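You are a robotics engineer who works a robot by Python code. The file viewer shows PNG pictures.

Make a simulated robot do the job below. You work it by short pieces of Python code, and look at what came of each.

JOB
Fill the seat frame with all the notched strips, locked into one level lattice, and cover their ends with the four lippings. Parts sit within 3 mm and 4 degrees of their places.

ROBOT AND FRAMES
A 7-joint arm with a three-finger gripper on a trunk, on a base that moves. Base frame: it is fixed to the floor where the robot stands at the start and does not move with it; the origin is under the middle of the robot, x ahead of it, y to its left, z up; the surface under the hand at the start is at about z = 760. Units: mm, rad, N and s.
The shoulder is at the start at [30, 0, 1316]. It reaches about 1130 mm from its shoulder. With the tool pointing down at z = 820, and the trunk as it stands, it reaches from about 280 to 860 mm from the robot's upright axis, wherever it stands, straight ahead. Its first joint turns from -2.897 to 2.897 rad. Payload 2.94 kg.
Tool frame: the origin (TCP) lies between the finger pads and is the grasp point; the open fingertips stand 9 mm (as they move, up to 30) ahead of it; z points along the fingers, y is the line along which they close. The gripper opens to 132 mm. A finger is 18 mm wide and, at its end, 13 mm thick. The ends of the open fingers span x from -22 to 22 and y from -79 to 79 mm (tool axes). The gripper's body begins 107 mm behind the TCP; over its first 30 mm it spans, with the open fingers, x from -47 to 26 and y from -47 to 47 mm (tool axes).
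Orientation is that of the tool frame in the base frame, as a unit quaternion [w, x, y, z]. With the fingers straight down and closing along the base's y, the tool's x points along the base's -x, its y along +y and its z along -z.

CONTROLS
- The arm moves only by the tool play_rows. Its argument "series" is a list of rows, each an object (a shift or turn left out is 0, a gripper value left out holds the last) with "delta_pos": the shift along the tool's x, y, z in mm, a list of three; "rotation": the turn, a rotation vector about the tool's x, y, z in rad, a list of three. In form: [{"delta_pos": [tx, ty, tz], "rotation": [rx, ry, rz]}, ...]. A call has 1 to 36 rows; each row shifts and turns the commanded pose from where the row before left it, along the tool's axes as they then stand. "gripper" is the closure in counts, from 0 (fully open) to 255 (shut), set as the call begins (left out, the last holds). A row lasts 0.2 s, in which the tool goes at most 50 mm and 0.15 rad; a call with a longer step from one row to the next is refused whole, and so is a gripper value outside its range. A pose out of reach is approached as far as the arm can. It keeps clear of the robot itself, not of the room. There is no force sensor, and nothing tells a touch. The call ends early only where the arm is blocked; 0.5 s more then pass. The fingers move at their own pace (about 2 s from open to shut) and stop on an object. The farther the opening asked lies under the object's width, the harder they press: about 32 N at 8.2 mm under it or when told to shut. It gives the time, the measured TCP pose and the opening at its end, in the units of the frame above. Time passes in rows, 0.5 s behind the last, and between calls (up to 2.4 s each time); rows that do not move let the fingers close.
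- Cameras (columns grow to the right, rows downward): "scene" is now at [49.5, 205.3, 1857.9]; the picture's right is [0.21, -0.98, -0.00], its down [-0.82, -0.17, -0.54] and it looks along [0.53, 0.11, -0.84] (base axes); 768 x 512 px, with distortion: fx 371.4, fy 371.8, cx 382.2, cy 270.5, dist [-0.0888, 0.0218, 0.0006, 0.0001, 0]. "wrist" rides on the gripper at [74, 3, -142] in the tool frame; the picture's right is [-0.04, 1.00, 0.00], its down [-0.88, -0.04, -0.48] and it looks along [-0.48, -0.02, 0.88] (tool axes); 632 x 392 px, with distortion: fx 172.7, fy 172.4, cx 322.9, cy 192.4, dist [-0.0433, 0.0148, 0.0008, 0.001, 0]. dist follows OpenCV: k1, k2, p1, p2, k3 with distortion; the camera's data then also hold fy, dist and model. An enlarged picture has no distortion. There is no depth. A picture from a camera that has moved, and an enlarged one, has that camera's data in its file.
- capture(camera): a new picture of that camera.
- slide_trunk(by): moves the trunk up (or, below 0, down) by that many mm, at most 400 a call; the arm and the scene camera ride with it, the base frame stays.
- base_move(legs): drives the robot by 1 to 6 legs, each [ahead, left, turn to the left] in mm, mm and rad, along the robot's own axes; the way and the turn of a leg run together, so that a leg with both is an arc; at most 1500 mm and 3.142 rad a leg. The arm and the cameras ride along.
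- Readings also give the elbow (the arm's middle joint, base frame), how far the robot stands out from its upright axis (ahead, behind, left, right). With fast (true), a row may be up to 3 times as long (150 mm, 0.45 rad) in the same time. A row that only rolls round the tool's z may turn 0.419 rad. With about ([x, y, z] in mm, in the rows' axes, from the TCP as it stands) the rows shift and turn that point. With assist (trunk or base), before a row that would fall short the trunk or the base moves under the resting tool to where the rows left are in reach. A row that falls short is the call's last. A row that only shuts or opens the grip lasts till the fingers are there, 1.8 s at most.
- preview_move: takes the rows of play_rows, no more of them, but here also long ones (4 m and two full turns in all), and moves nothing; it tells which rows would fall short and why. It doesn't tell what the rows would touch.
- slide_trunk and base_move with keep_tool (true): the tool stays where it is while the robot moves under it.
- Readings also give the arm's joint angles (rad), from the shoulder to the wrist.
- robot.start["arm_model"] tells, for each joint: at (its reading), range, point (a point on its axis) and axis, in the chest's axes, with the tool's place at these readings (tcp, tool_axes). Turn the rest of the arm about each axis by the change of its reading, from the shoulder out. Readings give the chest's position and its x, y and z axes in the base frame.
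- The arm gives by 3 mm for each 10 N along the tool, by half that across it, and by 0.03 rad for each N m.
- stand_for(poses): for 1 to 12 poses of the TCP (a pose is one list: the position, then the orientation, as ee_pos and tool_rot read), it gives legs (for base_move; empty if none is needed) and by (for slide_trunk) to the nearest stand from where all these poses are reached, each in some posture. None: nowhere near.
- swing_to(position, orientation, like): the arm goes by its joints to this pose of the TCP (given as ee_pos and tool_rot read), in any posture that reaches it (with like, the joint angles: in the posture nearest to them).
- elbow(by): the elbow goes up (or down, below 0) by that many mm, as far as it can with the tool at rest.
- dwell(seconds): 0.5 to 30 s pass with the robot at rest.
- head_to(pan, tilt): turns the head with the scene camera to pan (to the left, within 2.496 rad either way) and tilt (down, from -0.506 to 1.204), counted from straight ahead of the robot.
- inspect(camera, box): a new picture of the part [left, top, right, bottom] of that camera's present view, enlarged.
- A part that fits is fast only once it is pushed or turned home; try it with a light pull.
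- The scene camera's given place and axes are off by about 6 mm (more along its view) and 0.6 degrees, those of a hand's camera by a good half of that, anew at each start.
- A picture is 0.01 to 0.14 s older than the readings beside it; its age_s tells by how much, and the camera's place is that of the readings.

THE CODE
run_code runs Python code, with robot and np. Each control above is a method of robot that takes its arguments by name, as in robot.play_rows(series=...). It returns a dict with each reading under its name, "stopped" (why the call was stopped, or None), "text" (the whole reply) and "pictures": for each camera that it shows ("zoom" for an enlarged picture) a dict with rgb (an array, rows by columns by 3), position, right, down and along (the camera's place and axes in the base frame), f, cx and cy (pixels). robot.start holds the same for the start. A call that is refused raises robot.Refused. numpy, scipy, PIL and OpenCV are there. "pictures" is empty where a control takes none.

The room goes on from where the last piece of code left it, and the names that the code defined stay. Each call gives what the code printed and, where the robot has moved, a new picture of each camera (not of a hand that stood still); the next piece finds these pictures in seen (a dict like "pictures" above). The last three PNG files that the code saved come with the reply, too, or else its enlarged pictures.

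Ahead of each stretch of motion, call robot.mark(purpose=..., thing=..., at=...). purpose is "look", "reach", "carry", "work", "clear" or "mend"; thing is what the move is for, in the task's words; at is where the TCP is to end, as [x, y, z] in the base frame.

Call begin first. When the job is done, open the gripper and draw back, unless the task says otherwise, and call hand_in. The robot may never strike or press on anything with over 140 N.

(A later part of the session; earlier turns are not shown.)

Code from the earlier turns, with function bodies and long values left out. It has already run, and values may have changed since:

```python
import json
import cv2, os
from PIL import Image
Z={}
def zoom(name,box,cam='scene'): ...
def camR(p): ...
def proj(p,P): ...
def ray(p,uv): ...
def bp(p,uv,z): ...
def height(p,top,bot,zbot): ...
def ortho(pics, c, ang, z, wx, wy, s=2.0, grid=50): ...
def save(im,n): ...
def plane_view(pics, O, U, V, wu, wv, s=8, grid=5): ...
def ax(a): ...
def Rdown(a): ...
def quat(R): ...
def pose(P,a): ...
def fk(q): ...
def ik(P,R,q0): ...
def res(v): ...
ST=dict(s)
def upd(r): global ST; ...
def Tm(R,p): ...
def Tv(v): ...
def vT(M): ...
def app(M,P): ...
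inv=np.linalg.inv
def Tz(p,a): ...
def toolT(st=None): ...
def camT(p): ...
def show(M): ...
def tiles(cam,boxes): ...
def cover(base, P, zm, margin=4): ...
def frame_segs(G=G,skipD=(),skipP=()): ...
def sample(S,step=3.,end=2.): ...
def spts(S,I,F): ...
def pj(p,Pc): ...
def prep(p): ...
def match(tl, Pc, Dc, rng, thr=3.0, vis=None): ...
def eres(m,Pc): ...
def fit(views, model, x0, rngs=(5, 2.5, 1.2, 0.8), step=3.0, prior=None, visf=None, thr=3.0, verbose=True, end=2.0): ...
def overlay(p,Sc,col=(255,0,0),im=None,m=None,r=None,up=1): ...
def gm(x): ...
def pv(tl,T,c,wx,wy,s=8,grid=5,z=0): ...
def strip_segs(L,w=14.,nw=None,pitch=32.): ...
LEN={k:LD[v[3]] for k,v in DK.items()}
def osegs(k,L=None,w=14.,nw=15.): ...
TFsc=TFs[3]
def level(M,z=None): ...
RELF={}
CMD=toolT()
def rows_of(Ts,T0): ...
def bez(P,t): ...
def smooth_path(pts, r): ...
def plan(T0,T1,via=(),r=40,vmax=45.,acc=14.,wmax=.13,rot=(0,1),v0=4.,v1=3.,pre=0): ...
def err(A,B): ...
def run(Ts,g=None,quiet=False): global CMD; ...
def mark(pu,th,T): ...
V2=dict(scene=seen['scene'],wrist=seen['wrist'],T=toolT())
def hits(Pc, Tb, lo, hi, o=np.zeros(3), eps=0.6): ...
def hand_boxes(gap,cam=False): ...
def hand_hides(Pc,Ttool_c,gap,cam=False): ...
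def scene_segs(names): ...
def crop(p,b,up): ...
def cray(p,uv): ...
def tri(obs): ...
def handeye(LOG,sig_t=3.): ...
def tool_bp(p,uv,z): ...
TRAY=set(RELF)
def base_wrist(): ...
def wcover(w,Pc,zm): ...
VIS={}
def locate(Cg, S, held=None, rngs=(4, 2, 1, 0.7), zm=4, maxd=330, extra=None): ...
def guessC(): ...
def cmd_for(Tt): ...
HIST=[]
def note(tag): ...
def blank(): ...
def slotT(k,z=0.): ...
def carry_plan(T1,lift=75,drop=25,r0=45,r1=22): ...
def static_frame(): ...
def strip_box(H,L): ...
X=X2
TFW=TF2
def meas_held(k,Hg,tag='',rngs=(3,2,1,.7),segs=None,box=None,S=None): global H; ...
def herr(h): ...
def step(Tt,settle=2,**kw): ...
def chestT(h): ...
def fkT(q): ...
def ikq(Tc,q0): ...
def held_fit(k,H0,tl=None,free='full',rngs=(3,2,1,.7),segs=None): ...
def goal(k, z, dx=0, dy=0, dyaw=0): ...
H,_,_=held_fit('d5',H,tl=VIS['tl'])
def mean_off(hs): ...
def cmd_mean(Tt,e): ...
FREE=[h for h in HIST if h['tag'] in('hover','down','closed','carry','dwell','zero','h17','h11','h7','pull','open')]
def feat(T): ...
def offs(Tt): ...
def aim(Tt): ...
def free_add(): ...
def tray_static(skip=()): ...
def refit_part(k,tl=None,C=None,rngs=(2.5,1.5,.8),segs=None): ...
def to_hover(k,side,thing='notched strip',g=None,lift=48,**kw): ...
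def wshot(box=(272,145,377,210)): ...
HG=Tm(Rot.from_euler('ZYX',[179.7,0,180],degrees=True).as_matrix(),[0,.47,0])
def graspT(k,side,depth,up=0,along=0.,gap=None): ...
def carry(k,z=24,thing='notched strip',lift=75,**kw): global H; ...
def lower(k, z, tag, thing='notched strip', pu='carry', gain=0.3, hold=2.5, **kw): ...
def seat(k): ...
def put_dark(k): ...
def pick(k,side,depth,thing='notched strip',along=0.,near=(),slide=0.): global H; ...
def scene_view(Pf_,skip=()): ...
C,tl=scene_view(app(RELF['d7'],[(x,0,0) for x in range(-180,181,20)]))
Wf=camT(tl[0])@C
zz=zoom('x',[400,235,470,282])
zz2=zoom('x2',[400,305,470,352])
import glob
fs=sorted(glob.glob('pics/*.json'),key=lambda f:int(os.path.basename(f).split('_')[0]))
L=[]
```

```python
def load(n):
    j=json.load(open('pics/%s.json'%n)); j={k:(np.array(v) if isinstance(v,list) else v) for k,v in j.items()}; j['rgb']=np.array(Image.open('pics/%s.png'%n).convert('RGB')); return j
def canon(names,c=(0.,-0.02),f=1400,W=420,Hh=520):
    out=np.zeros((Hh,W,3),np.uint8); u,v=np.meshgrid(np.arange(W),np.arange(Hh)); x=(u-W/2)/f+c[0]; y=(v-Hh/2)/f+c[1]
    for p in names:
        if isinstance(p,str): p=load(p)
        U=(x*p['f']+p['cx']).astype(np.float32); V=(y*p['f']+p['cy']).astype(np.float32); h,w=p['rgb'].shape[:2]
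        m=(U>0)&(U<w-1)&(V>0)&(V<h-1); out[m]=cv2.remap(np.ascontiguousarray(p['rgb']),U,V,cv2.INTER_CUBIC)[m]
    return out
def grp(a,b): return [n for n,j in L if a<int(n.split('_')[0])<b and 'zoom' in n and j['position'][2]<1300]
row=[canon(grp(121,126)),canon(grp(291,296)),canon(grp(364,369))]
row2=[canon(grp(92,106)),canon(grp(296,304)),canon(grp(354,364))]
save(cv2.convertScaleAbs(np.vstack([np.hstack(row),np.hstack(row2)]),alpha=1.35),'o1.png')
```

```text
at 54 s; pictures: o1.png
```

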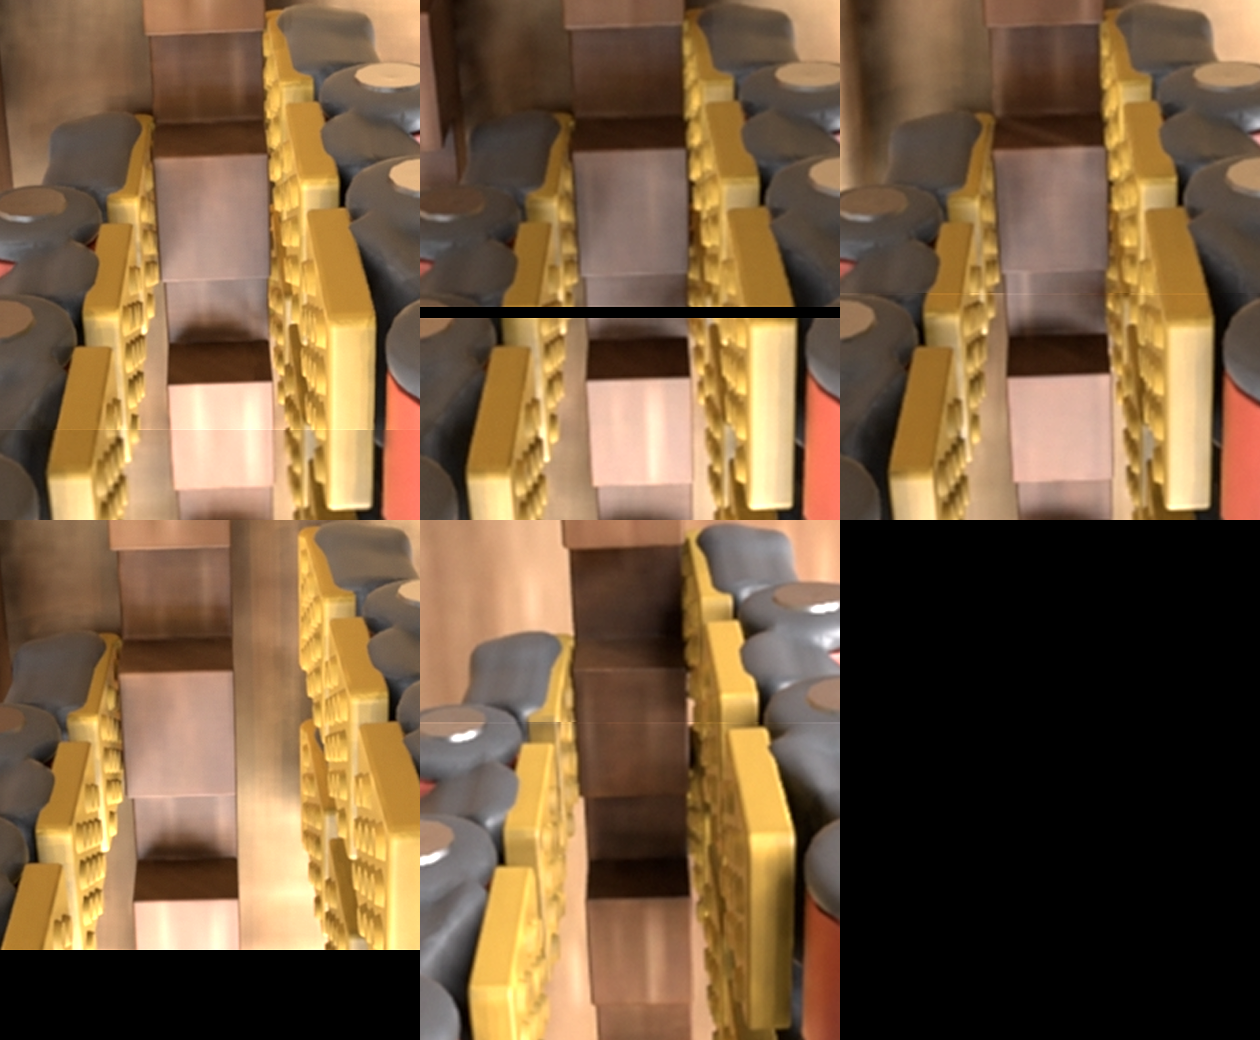

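```python
zw=zoom('fw',[287,150,367,200],'wrist'); zs=zoom('fs',[508,240,550,272])
save(np.vstack([cv2.resize(zw['rgb'],(768,480),interpolation=cv2.INTER_CUBIC),zs['rgb']]),'o1.png')
T=VIS['T']; Ctool=C@T   # tool in the scene camera
im=zs['rgb'].copy()
S=[]
for z in (0,10,20,30): S+=[[(-22,0,z),(22,0,z)]]
for x in (-22,-9,0,9,22): S+=[[(x,0,0),(x,0,30)]]
save(np.vstack([overlay(zs,app(Ctool,np.array(S,float))),cv2.resize(overlay(zw,app(inv(X),np.array(S,float)+[0,.4,0])),(768,480))]),'o2.png')
```

```text
at 54 s; pictures: o1.png, o2.png
```

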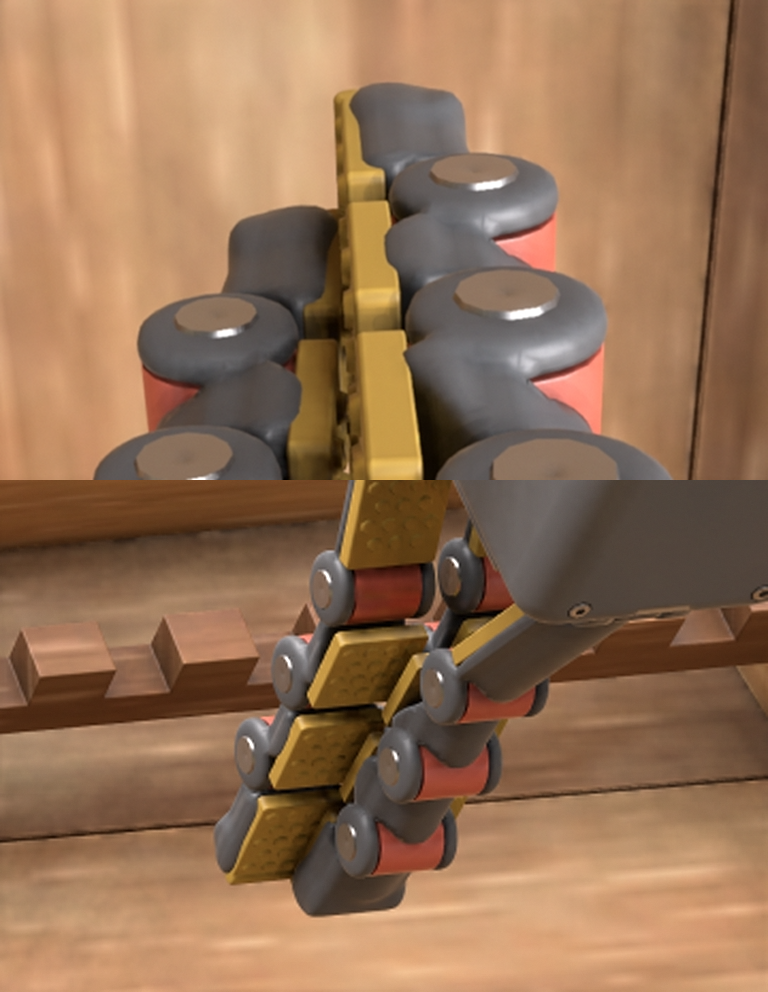

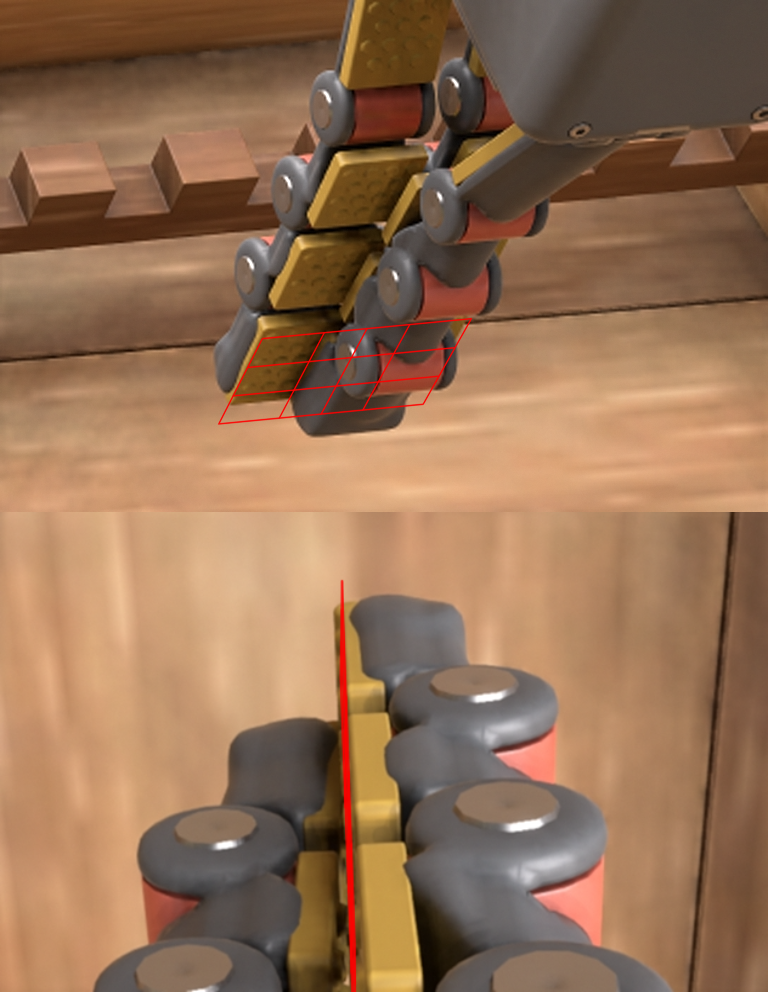

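```python
TIP=24.
def side_segs(L,tl=12.5,tt=10.,nd=10.2,h=20.,nw=15.,y=-6.8):
    c=(3.5-np.arange(8))*32; P=[(L/2,0)]
    for a in c: P+=[(a+nw/2,0),(a+nw/2,-nd),(a-nw/2,-nd),(a-nw/2,0)]
    P+=[(-L/2,0),(-L/2,-tt),(-L/2+tl,-tt),(-L/2+tl,-h),(L/2-tl,-h),(L/2-tl,-tt),(L/2,-tt),(L/2,0)]
    P=np.array([(a,y,b) for a,b in P]); return np.stack([P[:-1],P[1:]],1)
RX=Tv(np.array([0,0,0,-np.pi/2,0,0]))
T0=RELF['d7']@Tz([.5,23.3,-13.2],0)
x,info=fit([tl],lambda x,_:app(C@T0@Tz([x[0],x[1],0],x[2])@RX,side_segs(LEN['d7']+x[3],12.5+x[4],10+x[5],10.2+x[6],20+x[7])),np.zeros(8),rngs=(3,2,1,.7),step=2)
print(x); LY=T0@Tz([x[0],x[1],0],x[2]); print(show(LY)); SIDE=dict(L=LEN['d7']+x[3],tl=12.5+x[4],tt=10+x[5],nd=10.2+x[6],h=20+x[7]); print(SIDE)
a1=(SIDE['L']-2*SIDE['tl'])*(SIDE['h']-SIDE['tt']); a2=SIDE['L']*SIDE['tt']; a3=-120*SIDE['nd']
print('com below top',(a1*(SIDE['h']+SIDE['tt'])/2+a2*SIDE['tt']/2+a3*SIDE['nd']/2)/(a1+a2+a3))
Sx=app(C@LY@RX,side_segs(**SIDE)); save(np.vstack([overlay(Z['x'],Sx),overlay(Z['x2'],Sx)]),'o1.png')
```

```text
fit n [367] mad [0.048]
[ 0.73 -0.72 -0.   -0.36  0.17 -0.11 -0.13 -0.68]
p=[ -7.52 295.1  -32.88] ypr=[0.91 0.   0.  ]
{'L': np.float64(318.0326792619212), 'tl': np.float64(12.669307857637875), 'tt': np.float64(9.889719781114279), 'nd': np.float64(10.06641718174332), 'h': np.float64(19.32461053852774)}
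com below top 10.600765676263933
at 54 s; pictures: o1.png
```

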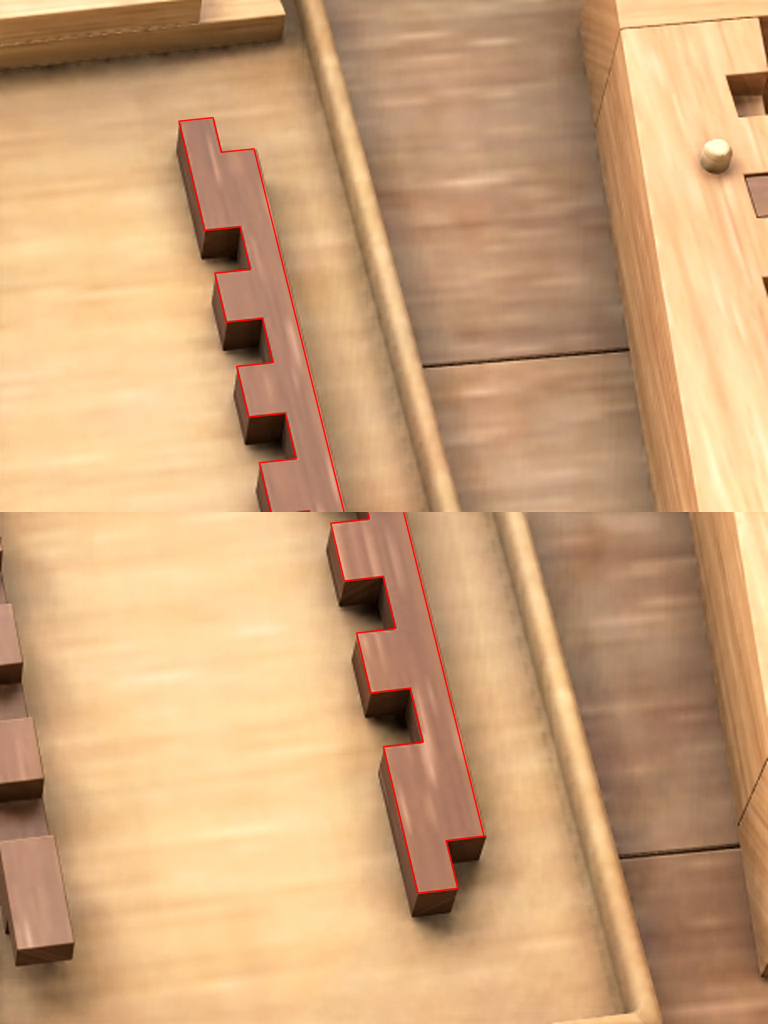

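```python
SIDE=dict(L=318.1,tl=12.6,tt=10.,nd=10.1,h=19.6)
Tt=LY@Tz([16,-10,0],0); Tt[2,3]=-40+3+TIP; Tt=Tt@inv(HG); T1=aim(Tt); a=CMD[:3,3]; b=T1[:3,3]; zt=a[2]+28
Lp=np.linalg.norm((a-b)[:2])+(zt-a[2])+(zt-b[2])-22
Ts=plan(CMD,T1,via=[np.r_[a[:2],zt],np.r_[b[:2],zt]],r=[25,38],rot=(10/Lp,1-40/Lp),wmax=.145,v1=2)+[T1.copy()]
mark('mend','notched strip',T1); run(Ts,g=193)
T=locate(guessC(),tray_static(),rngs=(5,3,1.5,.8),maxd=300); note('down'); free_add(); print(err(T,Tt))
zw=zoom('fw',[262,120,382,195],'wrist'); save(overlay(zw,app(VIS['C']@LY@RX,side_segs(**SIDE))),'o1.png')
```

```text
rows 18 t 58.7 gap 32.0 pos [817.9, 324.0, 796.2] meas-cmd [-0.63  1.49  2.38 -0.11  0.05 -0.3 ]
fit n [691] mad [0.07]
[ 0.18  0.86  2.26  0.04  0.19 -0.26]
at 59 s; pictures: scene, wrist, o1.png
```

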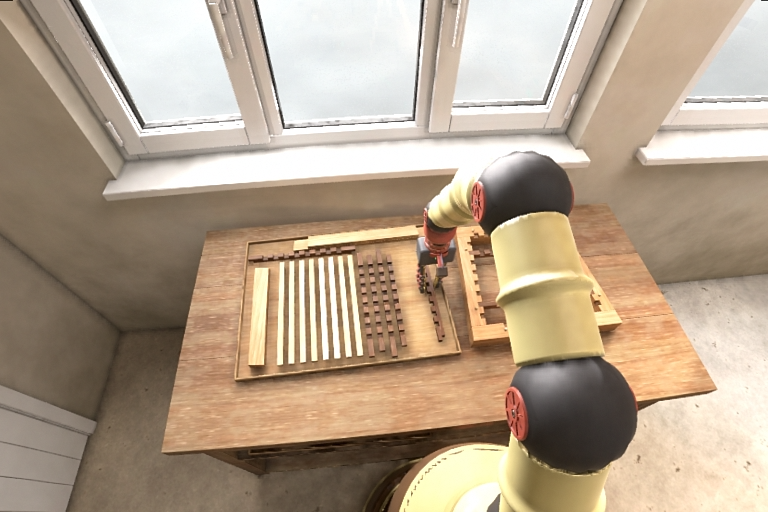

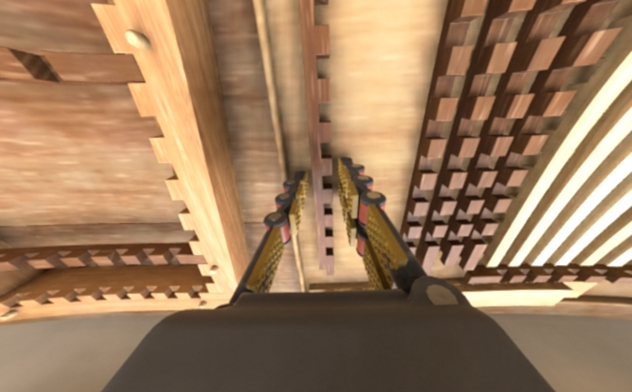

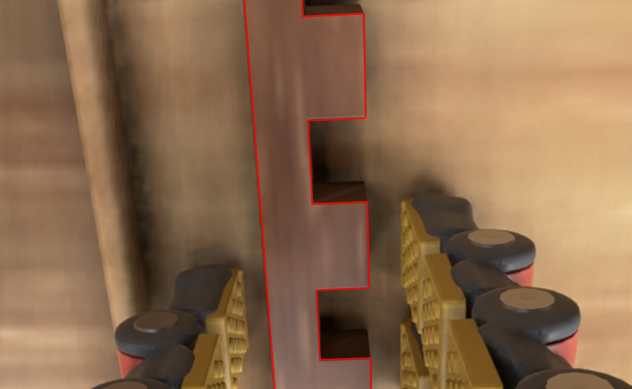

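```python
def tip_from(p,uv,x):
    d=X[:3,:3]@cray(p,uv); o=X[:3,3]; return o+d*(x-o[0])/d[0]
zw=zoom('fw',[272,145,377,210],'wrist'); save(crop(zw,(110,60,520,230),3),'o1.png')
old=load('055_zoom'); print('gap22',tip_from(old,(240,157),9.2),tip_from(old,(374,80),22))
zs=zoom('fs',[405,265,465,305]); S=[]
for z in (20,24,28): S+=[[(-22,16.5,z),(22,16.5,z)],[(-9,-15.5,z),(9,-15.5,z)]]
C,tl=scene_view(np.zeros((0,3)))
save(overlay(zs,app(C@T,np.array(S,float))),'o2.png')
```

```text
gap22 [  9.2  -11.1   24.46] [22.   12.09 24.71]
fit n [3172] mad [0.083]
at 59 s; pictures: o1.png, o2.png
```

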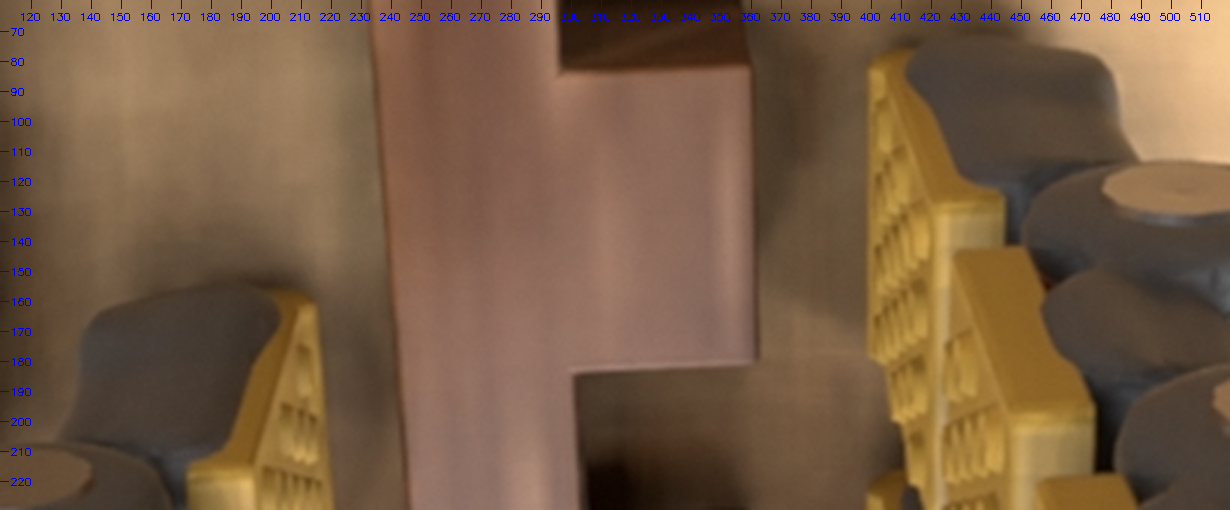

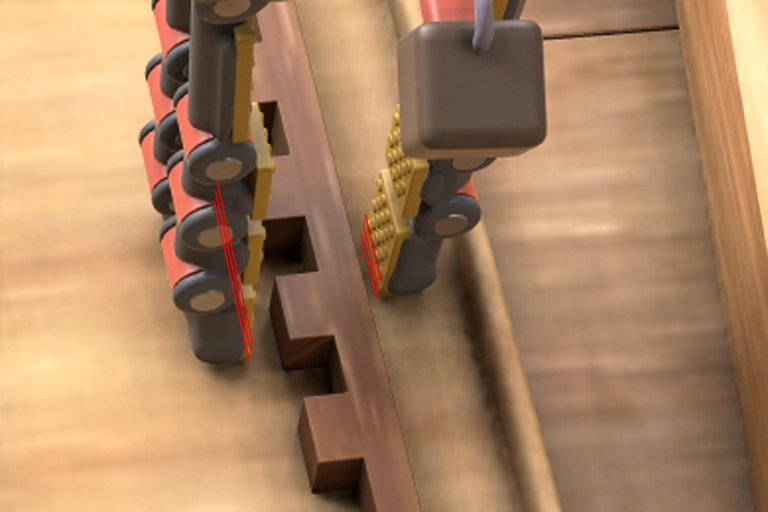

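```python
TIP=24.5
T1=CMD@Tz([0,0,2.2],0); mark('mend','notched strip',T1); run([T1]); run([CMD.copy()],g=255)
T=locate(guessC(),tray_static(),rngs=(3,1.5,.8),maxd=300); note('closed'); print(show(T),herr(HIST[-1]))
def side_fit(H0,tl,rngs=(2.5,1.5,.7)):
    S=side_segs(**SIDE); Xi=inv(X); gap=ST['finger_gap']
    x,info=fit([tl],lambda x,_:app(Xi@H0@Tv(x),S),np.zeros(6),rngs=rngs,step=2,visf=lambda x,_,Pc:~hand_hides(Pc,Xi,gap-4)&~hits(Pc,Xi,(-50,-50,-135),(27,50,-105)),prior=lambda v:np.r_[(H0@Tv(v))[2,2]*100])
    return H0@Tv(x)
H0=inv(T)@LY@RX; H0[1,3]=.4+9.8; H0[:3,:3]=HG[:3,:3]@RX[:3,:3]
w=base_wrist(); S=side_segs(**SIDE); tl=tiles('wrist',wcover(w,app(inv(X)@H0,spts(S,*sample(S))[0]),4))
HS=side_fit(H0,tl); print(HS.round(3))
PHI=np.radians(32)
def lean_goal(px,up,phi=PHI,dy=0):
    # pivot edge (underside of the tenon, lower side face) at frame x=px, height up
    O=Tz([0,0,0],-np.pi/2)@Tv(np.array([0,0,0,-(np.pi/2-phi),0,0])); piv=app(O,[0,6.8,-10.]); O[:3,3]=np.array([px,dy,up])-piv; return O
O=lean_goal(6.5,9); Tt=O@inv(HS); print(show(Tt),Tt[:3,2],app(O,[(0,6.8,0),(0,-6.8,0),(0,6.8,-20),(0,-6.8,-20)]))
T1=aim(Tt); Ts=carry_plan(T1,lift=80,drop=22); print(len(Ts),robot.preview_move(series=rows_of(Ts,CMD))['text'])
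Ch=chestT(HIST[-1]); q=np.array(ST['joint angles'])
for A in Ts: B=inv(Ch)@A; q,e_=ik(B[:3,3],B[:3,:3],q); print(q,round(e_,1))
save(canon(tl,W=600),'o1.png')
```

```text
rows 1 t 59.2 gap 32.0 pos [816.3, 323.8, 796.6] meas-cmd [-2.23  1.28  4.98 -0.09 -0.06 -0.3 ]
rows 1 t 60.5 gap 20.2 pos [816.0, 323.7, 796.1] meas-cmd [-2.53  1.18  4.48 -0.32 -0.08  0.06]
fit n [706] mad [0.07]
p=[  8.21 283.98 -12.35] ypr=[-179.31   -0.14 -179.87] [-2.05  1.11  3.49 -0.35  0.1   0.06]
fit n [233] mad [0.053]
[[-1.   -0.    0.   16.43]
 [ 0.    0.    1.   10.16]
 [-0.    1.   -0.   19.91]
 [ 0.    0.    0.    1.  ]]
p=[ -7.82 -16.44  31.5 ] ypr=[ 89.9   -0.22 148.  ] [ 0.53  0.   -0.85] [[14.98  0.   14.3 ]
 [ 7.77  0.   25.83]
 [-1.98 -0.    3.7 ]
 [-9.19 -0.   15.23]]
19 every row is in reach
[-0.14  0.55  0.57  1.38  0.01  0.64 -0.06] 0.0
[-0.14  0.52  0.56  1.39  0.01  0.67 -0.06] 0.0
[-0.13  0.48  0.54  1.41  0.01  0.71 -0.06] 0.0
[-0.1   0.45  0.54  1.42  0.03  0.72 -0.07] 0.0
[-0.04  0.43  0.55  1.44  0.08  0.69 -0.06] 0.0
[ 0.01  0.41  0.56  1.46  0.15  0.64 -0.04] 0.0
[ 0.06  0.39  0.58  1.47  0.22  0.6  -0.02] 0.0
[ 0.11  0.38  0.59  1.49  0.3   0.56 -0.  ] 0.0
[0.15 0.36 0.61 1.5  0.39 0.52 0.  ] 0.0
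[0.2  0.35 0.63 1.5  0.48 0.48 0.  ] 0.0
[ 0.24  0.33  0.65  1.5   0.58  0.45 -0.  ] 0.0
[ 0.28  0.32  0.68  1.5   0.69  0.42 -0.01] 0.0
[ 0.32  0.3   0.72  1.49  0.8   0.4  -0.02] 0.0
[ 0.35  0.28  0.76  1.47  0.91  0.37 -0.02] 0.0
[ 0.38  0.27  0.81  1.44  1.02  0.35 -0.03] 0.0
[ 0.42  0.27  0.82  1.41  1.08  0.35 -0.03] 0.0
[ 0.44  0.29  0.85  1.38  1.11  0.35 -0.06] 0.0
[ 0.44  0.3   0.89  1.34  1.15  0.34 -0.1 ] 0.0
[ 0.44  0.31  0.9   1.33  1.17  0.34 -0.11] 0.0
at 61 s; pictures: scene, wrist, o1.png
```

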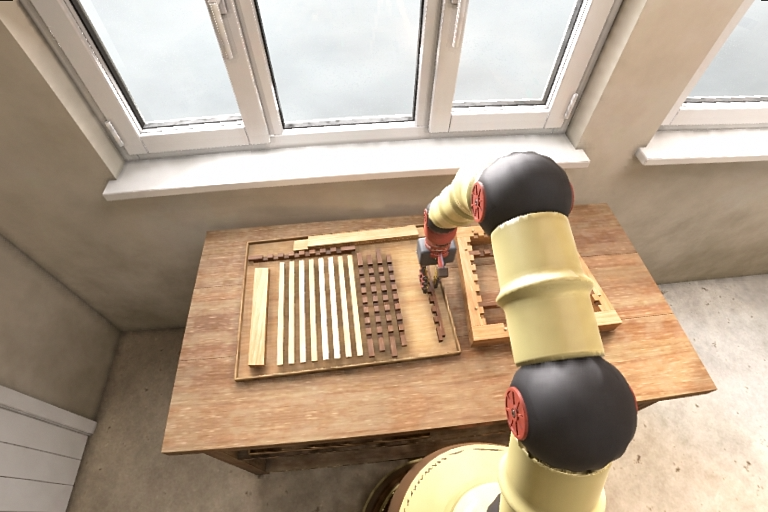

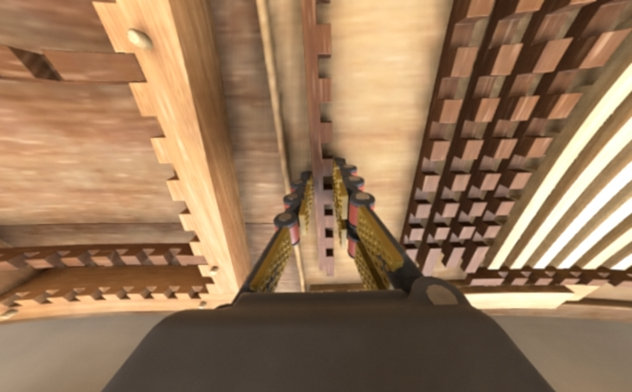

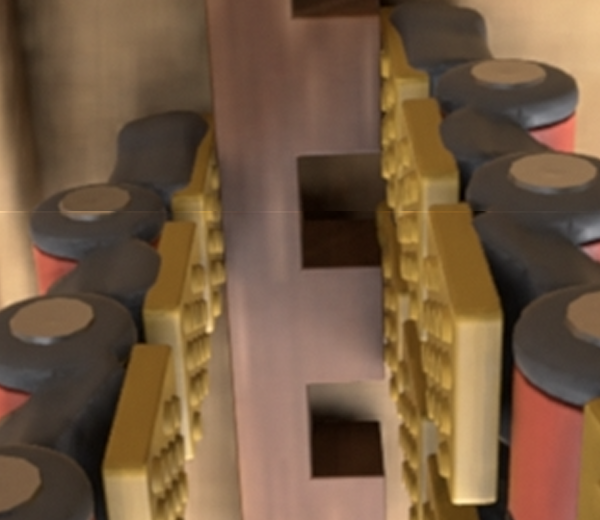

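```python
def tipz(gap): return 30-(52-np.sqrt(52**2-(24.5-gap/2)**2))
FREE.pop()   # that sample was in contact
T1=aim(Tt); Ts=carry_plan(T1,lift=80,drop=22)+[T1.copy()]
mark('mend','notched strip',T1); run(Ts)
def meas_side(tag):
    global HS
    ex=app(inv(X)@HS,spts(side_segs(**SIDE),*sample(side_segs(**SIDE)))[0])
    T=locate(guessC(),static_frame(),held=(inv(X)@HS,(-161,-8,-21),(161,8,1)),rngs=(6,4,2,1,.7),maxd=420,extra=ex); note(tag)
    HS=side_fit(HS,VIS['tl']); O=T@HS
    print('pivot ends',app(O,[(159,6.8,-10),(-159,6.8,-10)]),'tilt',np.degrees(np.arcsin(O[2,2])),herr(HIST[-1])); return O
if ST['finger_gap']>18: O=meas_side('lean')
zs=zoom('fs',[460,235,580,315]); save(zs['rgb'],'o1.png')
```

```text
rows 20 t 65.6 gap 20.2 pos [852.9, 22.8, 839.0] meas-cmd [-1.98 -0.26  2.15 -0.09  0.11  0.24]
fit n [304] mad [0.03]
fit n [234] mad [0.046]
pivot ends [[   7.64 -159.98    7.55]
 [   6.13  158.02    8.44]] tilt 31.76447531797453 [0.01 0.65 1.48 0.14 0.02 0.35]
at 66 s; pictures: scene, wrist, o1.png
```

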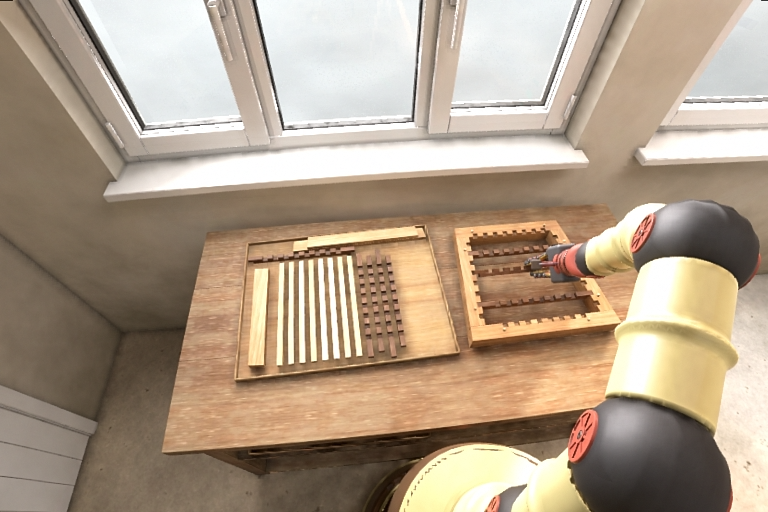

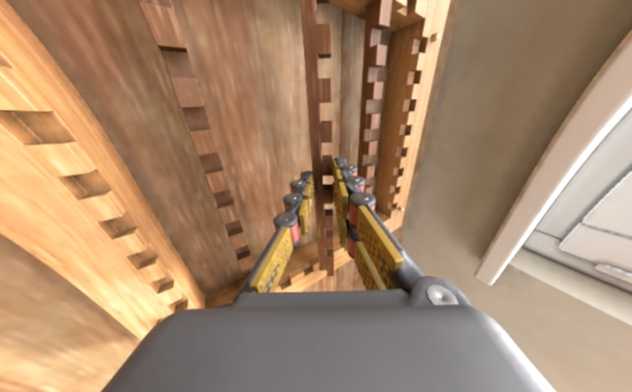

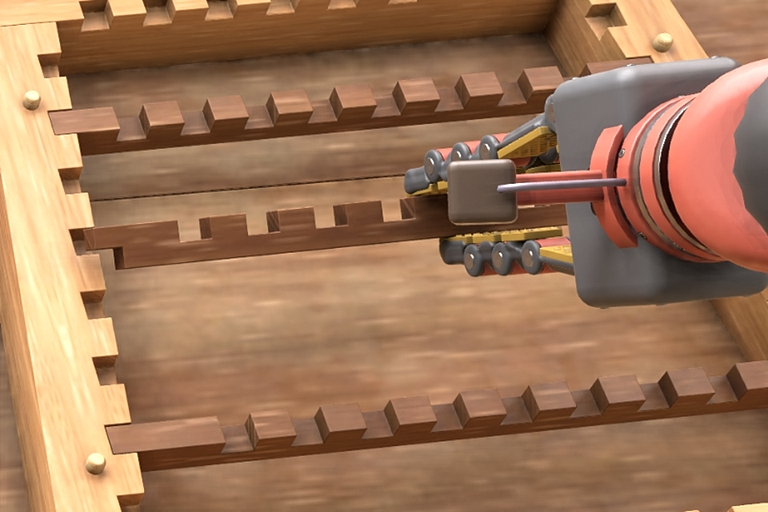

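```python
Tt=lean_goal(6.0,-.3)@inv(HS); T1=cmd_for(Tt); mark('mend','notched strip',T1)
run(plan(CMD,T1,via=[T1[:3,3]+[0,0,5]],r=2,acc=2.5,vmax=3,v0=1.5,v1=1)+[T1.copy()]); O=meas_side('lean2'); blank()
```

```text
rows 5 t 66.9 gap 20.2 pos [851.1, 24.2, 829.7] meas-cmd [-2.56  0.25  1.15  0.14 -0.03 -0.05]
fit n [291] mad [0.027]
fit n [234] mad [0.04]
pivot ends [[   5.4  -158.37   -0.64]
 [   6.49  159.63    0.12]] tilt 32.21055520925945 [-0.18  1.3   1.45  0.24 -0.19  0.14]
at 67 s; pictures: scene, wrist, o1.png
```

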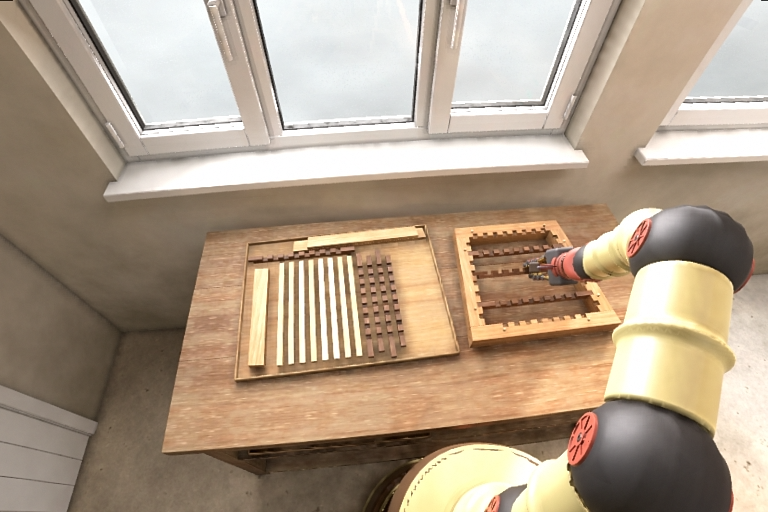

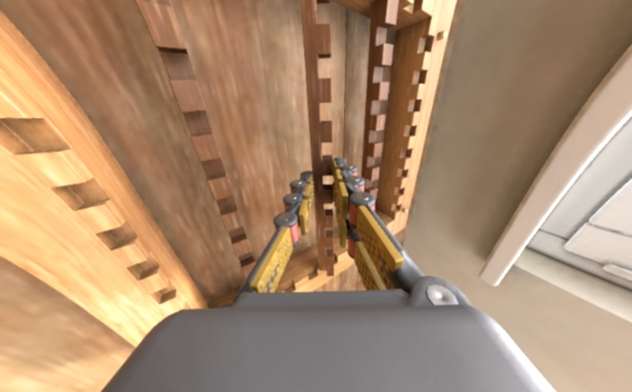

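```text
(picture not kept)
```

```python
mark('mend','notched strip',CMD); run([CMD.copy()]*2,g=174)
T=locate(guessC(),static_frame(),rngs=(3,1.5,.7),maxd=420,extra=app(guessC()@Tz([0,0,10],-np.pi/2),[(x,0,0) for x in range(-160,161,10)]),held=(guessC()@Tz([0,0,10],-np.pi/2),(-161,-12,-21),(161,12,1))); note('rolled')
RELF['d7']=Tz([-.5,.6,10],-np.pi/2); refit_part('d7',rngs=(4,2.5,1.5,.8)); print(show(RELF['d7']))
zs=zoom('fs',[460,235,580,315]); save(np.vstack([zs['rgb'],cv2.resize(overlay(zoom('w',[220,60,430,190],'wrist'),app(VIS['C']@RELF['d7'],osegs('d7',w=13.6))),(768,473))]),'o1.png')
```

```text
rows 2 t 68.1 gap 42.2 pos [851.2, 24.4, 829.9] meas-cmd [-2.46  0.45  1.35  0.03  0.06 -0.  ]
fit n [285] mad [0.032]
  d7 moved [-0.3   0.67 -0.19] n 186
p=[ 0.17  0.9  10.  ] ypr=[-90.19   0.     0.  ]
at 68 s; pictures: scene, wrist, o1.png
```

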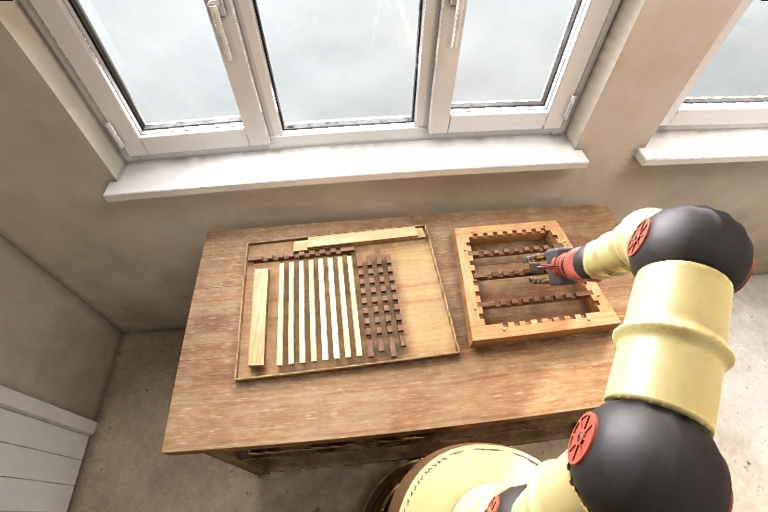

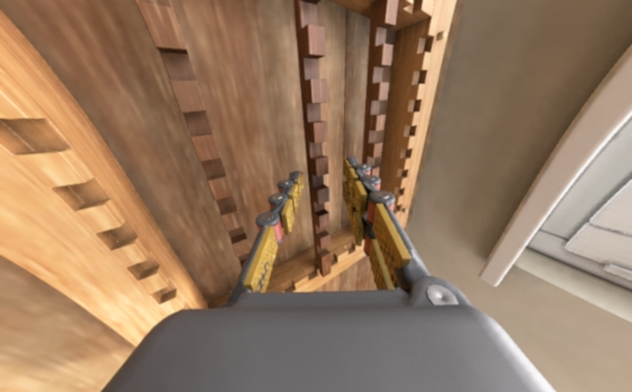

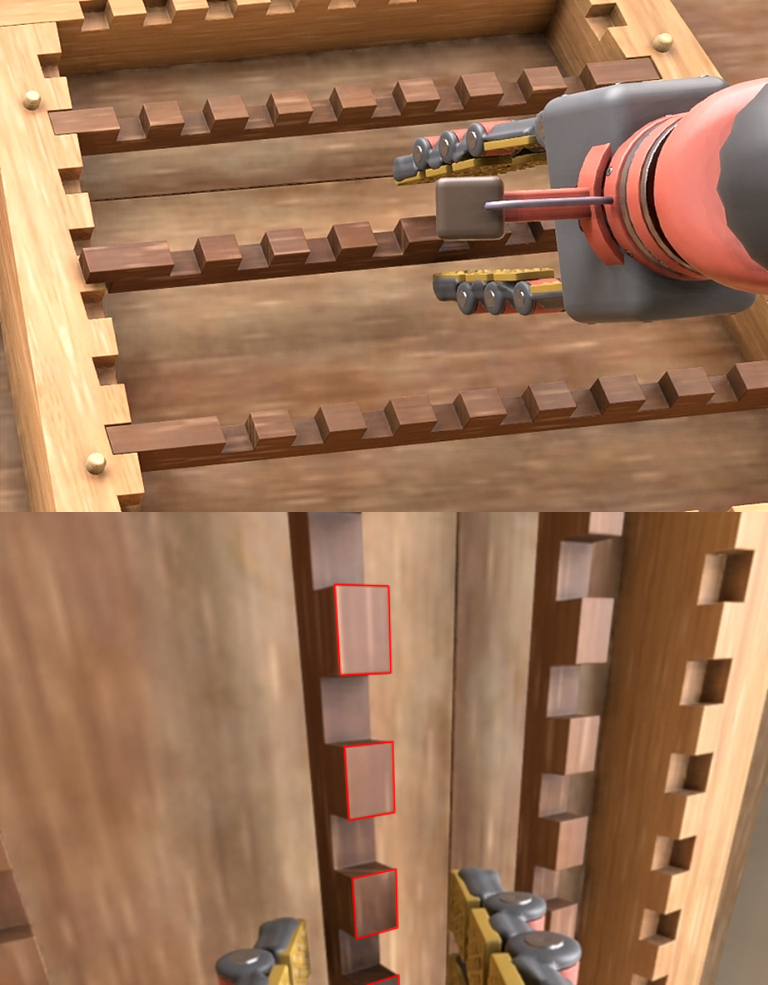

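```python
Tt=RELF['d7']@Tz([0,0,7.],0)@inv(HG); T1=aim(Tt)
Ts=plan(CMD,T1,acc=3,vmax=6,wmax=.1,v0=1.5,v1=1)
for A in Ts:
    P=app(inv(VIS['T']@inv(VIS['CMD'])@A)@RELF['d7'],[(0,y,z) for y in(-7,7) for z in(0,-20)]); print(P[:,1].min().round(1),P[:,1].max().round(1),end=' | ')
mark('mend','notched strip',T1); run(Ts+[T1.copy()])
T=locate(guessC(),static_frame(),rngs=(5,3,1.5,.7),maxd=420,held=(guessC()@RELF['d7'],(-161,-12,-21),(161,12,1))); note('down'); free_add(); e=err(T,Tt); print(e)
if abs(e[:3]).max()<2.2:
    run([CMD.copy()],g=255); H=inv(T)@RELF['d7']; H[1,3]=.4; H[:3,:3]=HG[:3,:3]
    O=meas_held('d7',H,'closed')
save(canon(VIS['tl'],W=600),'o1.png')
```

```text
-16.1 6.1 | -14.3 7.0 | -12.5 7.6 | -10.8 8.0 | -9.2 8.1 | -7.7 8.0 | -6.8 7.5 | -7.2 6.9 | rows 9 t 70.3 gap 42.2 pos [858.4, 42.5, 822.6] meas-cmd [-0.87  1.1   0.22  0.11  0.03  0.04]
fit n [323] mad [0.031]
[-1.19  0.28 -0.95  0.27  0.09 -0.04]
rows 1 t 71.4 gap 14.0 pos [858.3, 42.6, 822.6] meas-cmd [-0.97  1.2   0.22  0.34  0.3  -0.12]
fit n [377] mad [0.036]
fit n [152] mad [0.087]
closed H p=[-0.28  0.27  6.19] ypr=[179.63   0.41 180.  ] | part p=[-0.88  1.26  9.87] ypr=[-90.16  -0.03  -0.24] | q [0.291, 0.775, 0.222, 1.419, 0.003, 0.73, 1.11]
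at 71 s; pictures: scene, wrist, o1.png
```

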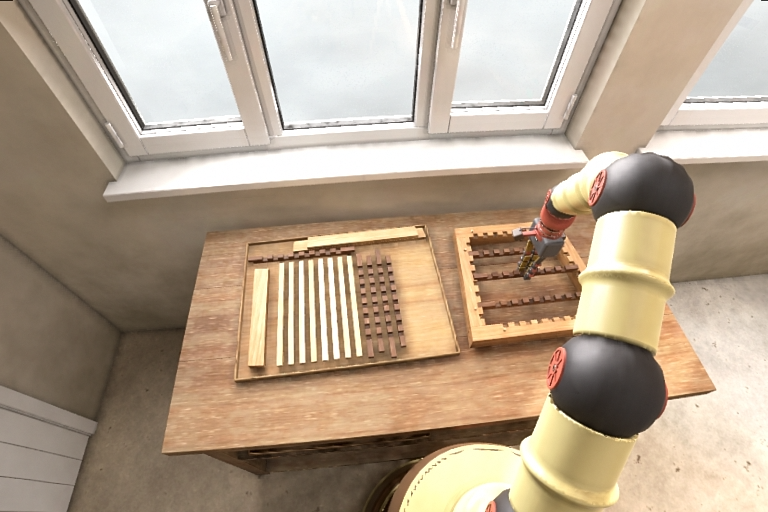

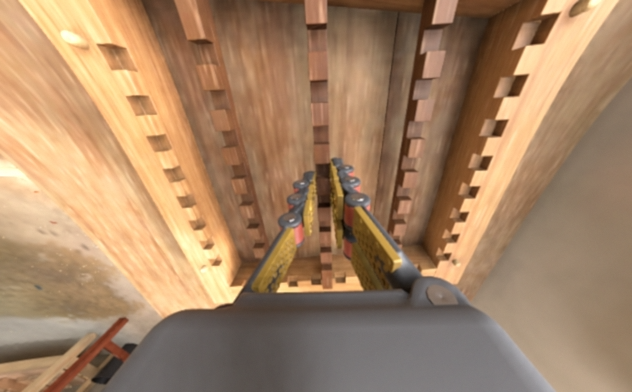

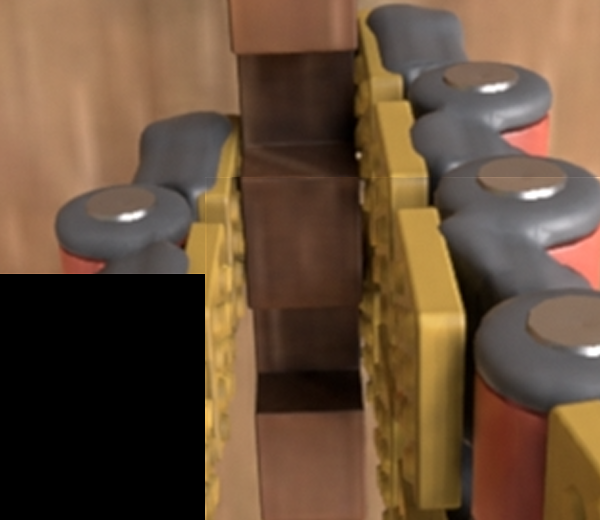

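```python
Tt=goal('d7',12.5); T1=aim(Tt); Tv0=aim(goal('d7',13.2,dx=-16))
mark('carry','notched strip',T1); run(plan(CMD,T1,via=[Tv0[:3,3]],r=3,acc=4,vmax=7,v0=2,v1=1.5)+[T1.copy()])
O=meas_held('d7',H,'h12'); free_add()
ok,O=lower('d7',6.5,'h7',hold=4)
if ok: seat('d7')
blank()
```

```text
rows 5 t 72.7 gap 14.0 pos [874.4, 44.6, 824.8] meas-cmd [-2.59  0.85  0.54  0.    0.23 -0.26]
fit n [372] mad [0.042]
fit n [153] mad [0.102]
h12 H p=[-0.29  0.27  6.18] ypr=[179.79   0.43 180.  ] | part p=[17.56  0.67 12.18] ypr=[-90.3   -0.06  -0.26] | q [0.281, 0.81, 0.204, 1.367, 0.003, 0.764, 1.121]
fit n [362] mad [0.038]
fit n [153] mad [0.081]
h7 H p=[-0.28  0.43  6.18] ypr=[179.72   0.43 180.  ] | part p=[16.92 -0.46  5.31] ypr=[-90.05   0.37  -0.17] | q [0.284, 0.817, 0.208, 1.365, 0.016, 0.757, 1.103]
  ends z [4.28 6.34] err [-0.72 -0.51 -1.19  0.37  0.17 -0.11] OK
rows 1 t 75.6 gap 18.0 pos [873.4, 45.0, 810.1] meas-cmd [-2.16  0.67  0.3   0.16 -0.03  0.1 ]
fit n [341] mad [0.042]
fit n [148] mad [0.073]
open H p=[-0.88  1.49  2.9 ] ypr=[ 179.71    0.6  -180.  ] | part p=[16.78  0.56 -0.17] ypr=[-89.98  -0.05  -0.01] | q [0.283, 0.822, 0.215, 1.367, 0.01, 0.738, 1.108]
  placed off [-0.72  0.56 -0.17 -0.05  0.01  0.02]
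at 76 s; pictures: scene, wrist, o1.png
```

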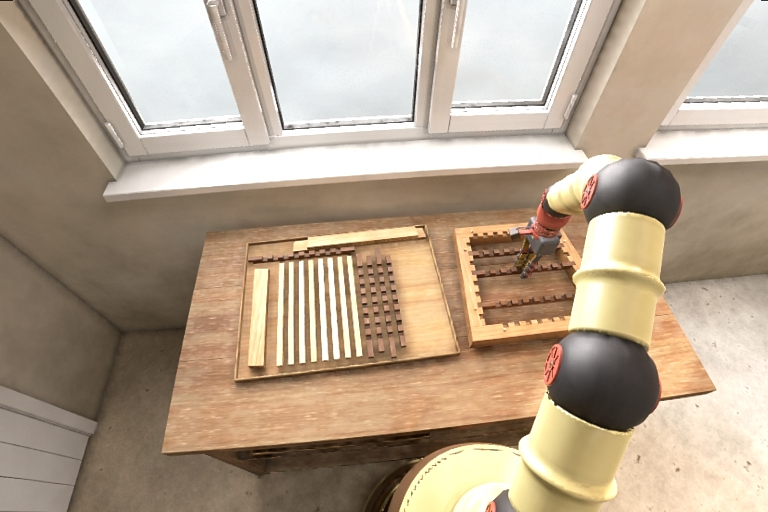

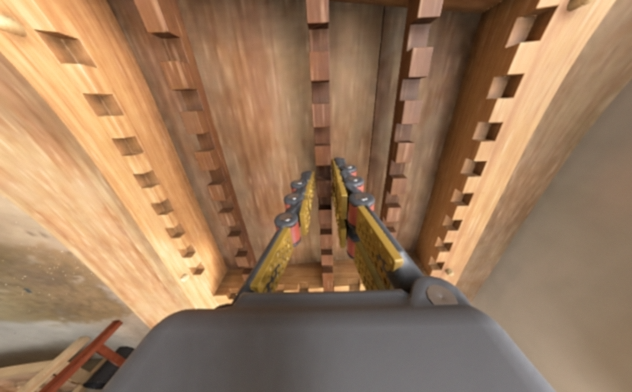

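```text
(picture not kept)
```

```python
zw0=load('055_zoom'); zs0=load('056_zoom')
for nm,a,b,wid in [('single k1',(146,221),(459.5,311),(99,198)),('pair k1',(470,125),(276,375.5),(419,522)),('pair k2',(507,198),(281,317.5),(443,569))]:
    P,e=tri([(V2['Cw'],zw0,a),(V2['Cs'],zs0,b)]); Pc=app(V2['Cw'],P); print(nm,app(X,Pc),e,'dia',(wid[1]-wid[0])/zw0['f']*Pc[2])
blank()
```

```text
single k1 [  9.78 -23.75  -2.32] [0.18, 0.18] dia 14.822149060613578
pair k1 [23.48 24.18 -3.01] [0.0, 0.0] dia 14.623935013700649
pair k2 [ 23.77  24.85 -29.55] [0.11, 0.11] dia 14.994194275498357
at 76 s; pictures: o1.png
```

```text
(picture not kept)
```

```python
TIP=27.3
def carry(k,z=24,thing='notched strip',lift=75,**kw):
    global H
    H,_,_=held_fit(k,H); print('H',show(H))
    Tt=goal(k,z,**kw); T1=aim(Tt); mark('carry',thing,T1); run(carry_plan(T1,lift=lift)+[T1.copy()])
    if ST['finger_gap']<12.5: print('LOST'); return None
    O=meas_held(k,H,'carry',rngs=(5,3,1.5,.7)); free_add(); print('err',err(VIS['T'],Tt)); return O
to_hover('d4',-1,along=8,lift=52)
if pick('d4',-1,18.3,along=8,near=('d3',)): O=carry('d4')
save(canon(VIS['tl'],W=600),'o1.png')
```

```text
rows 19 t 80.2 gap 18.0 pos [774.3, 418.4, 821.1] meas-cmd [-1.93  0.64  1.52 -0.17  0.01 -0.02]
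fit n [1152] mad [0.104]
  d4 moved [ 0.01 -0.29 -0.05] n 219
hover err [-0.02  0.57  0.64  0.    0.21  0.13]
fit n [880] mad [0.107]
down err [-0.04 -1.55  0.72  0.04  0.26  0.12]
rows 1 t 82.6 gap 14.0 pos [774.0, 418.1, 797.0] meas-cmd [-2.3   0.75  1.   -0.27 -0.15  0.07]
fit n [149] mad [0.057]
H p=[7.81 0.22 9.42] ypr=[ 179.75   -0.24 -180.  ]
rows 20 t 87.5 gap 14.0 pos [980.7, 53.6, 839.9] meas-cmd [-1.42 -0.21  0.86  0.07 -0.11  0.07]
fit n [287] mad [0.072]
fit n [152] mad [0.046]
carry H p=[7.96 0.42 9.63] ypr=[ 179.81   -0.18 -180.  ] | part p=[122.58  -1.55  24.09] ypr=[-90.12  -0.01  -0.1 ] | q [0.23, 1.03, 0.129, 0.969, -0.007, 1.011, 1.173]
err [-0.11 -1.71  0.29  0.05  0.1  -0.05]
at 88 s; pictures: scene, wrist, o1.png
```

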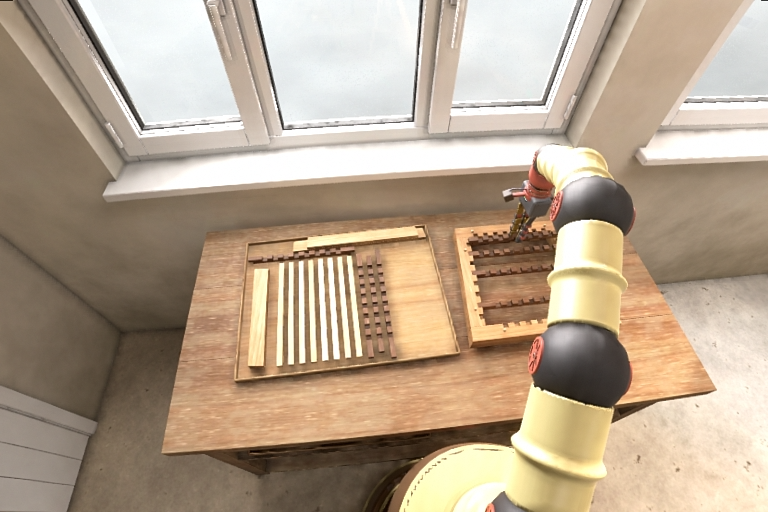

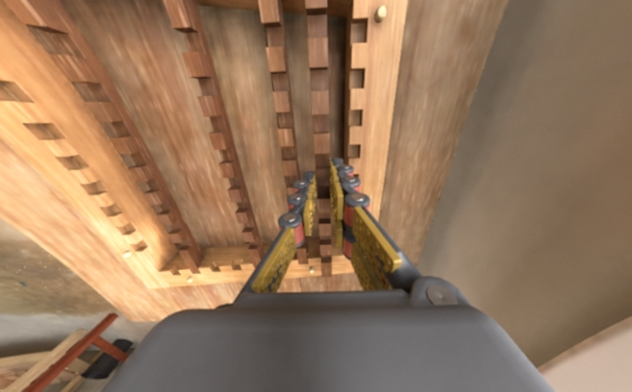

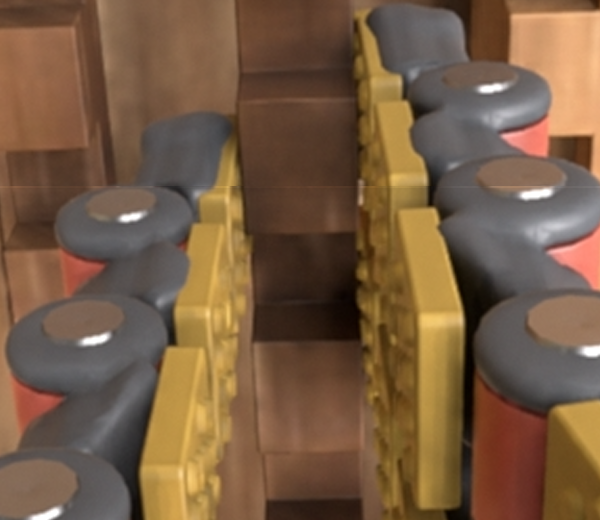

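```python
def put_dark(k):
    ok,O=lower(k,16.5,'h17',gain=.1)
    if not ok: return False
    free_add(); ok,O=lower(k,6.5,'h7',hold=4)
    if not ok: return False
    O=seat(k); return abs(O[2,3])<1
print(put_dark('d4')); blank()
```

```text
fit n [273] mad [0.063]
fit n [151] mad [0.053]
h17 H p=[7.96 0.39 9.55] ypr=[179.82  -0.16 180.  ] | part p=[123.17  -0.48  17.49] ypr=[-90.13  -0.02  -0.15] | q [0.229, 1.038, 0.133, 0.965, -0.007, 1.004, 1.175]
  ends z [17.54 17.45] err [ 0.7  -0.47  0.92  0.    0.15 -0.12] OK
fit n [258] mad [0.045]
fit n [151] mad [0.057]
h7 H p=[7.95 0.38 9.57] ypr=[179.82  -0.28 180.  ] | part p=[122.32   0.64   7.6 ] ypr=[-90.16   0.61  -0.07] | q [0.232, 1.051, 0.136, 0.96, 0.005, 0.995, 1.164]
  ends z [6.03 9.16] err [-0.18  0.58  1.04  0.49  0.07 -0.17] CAUGHT
False
at 90 s; pictures: scene, wrist, o1.png
```

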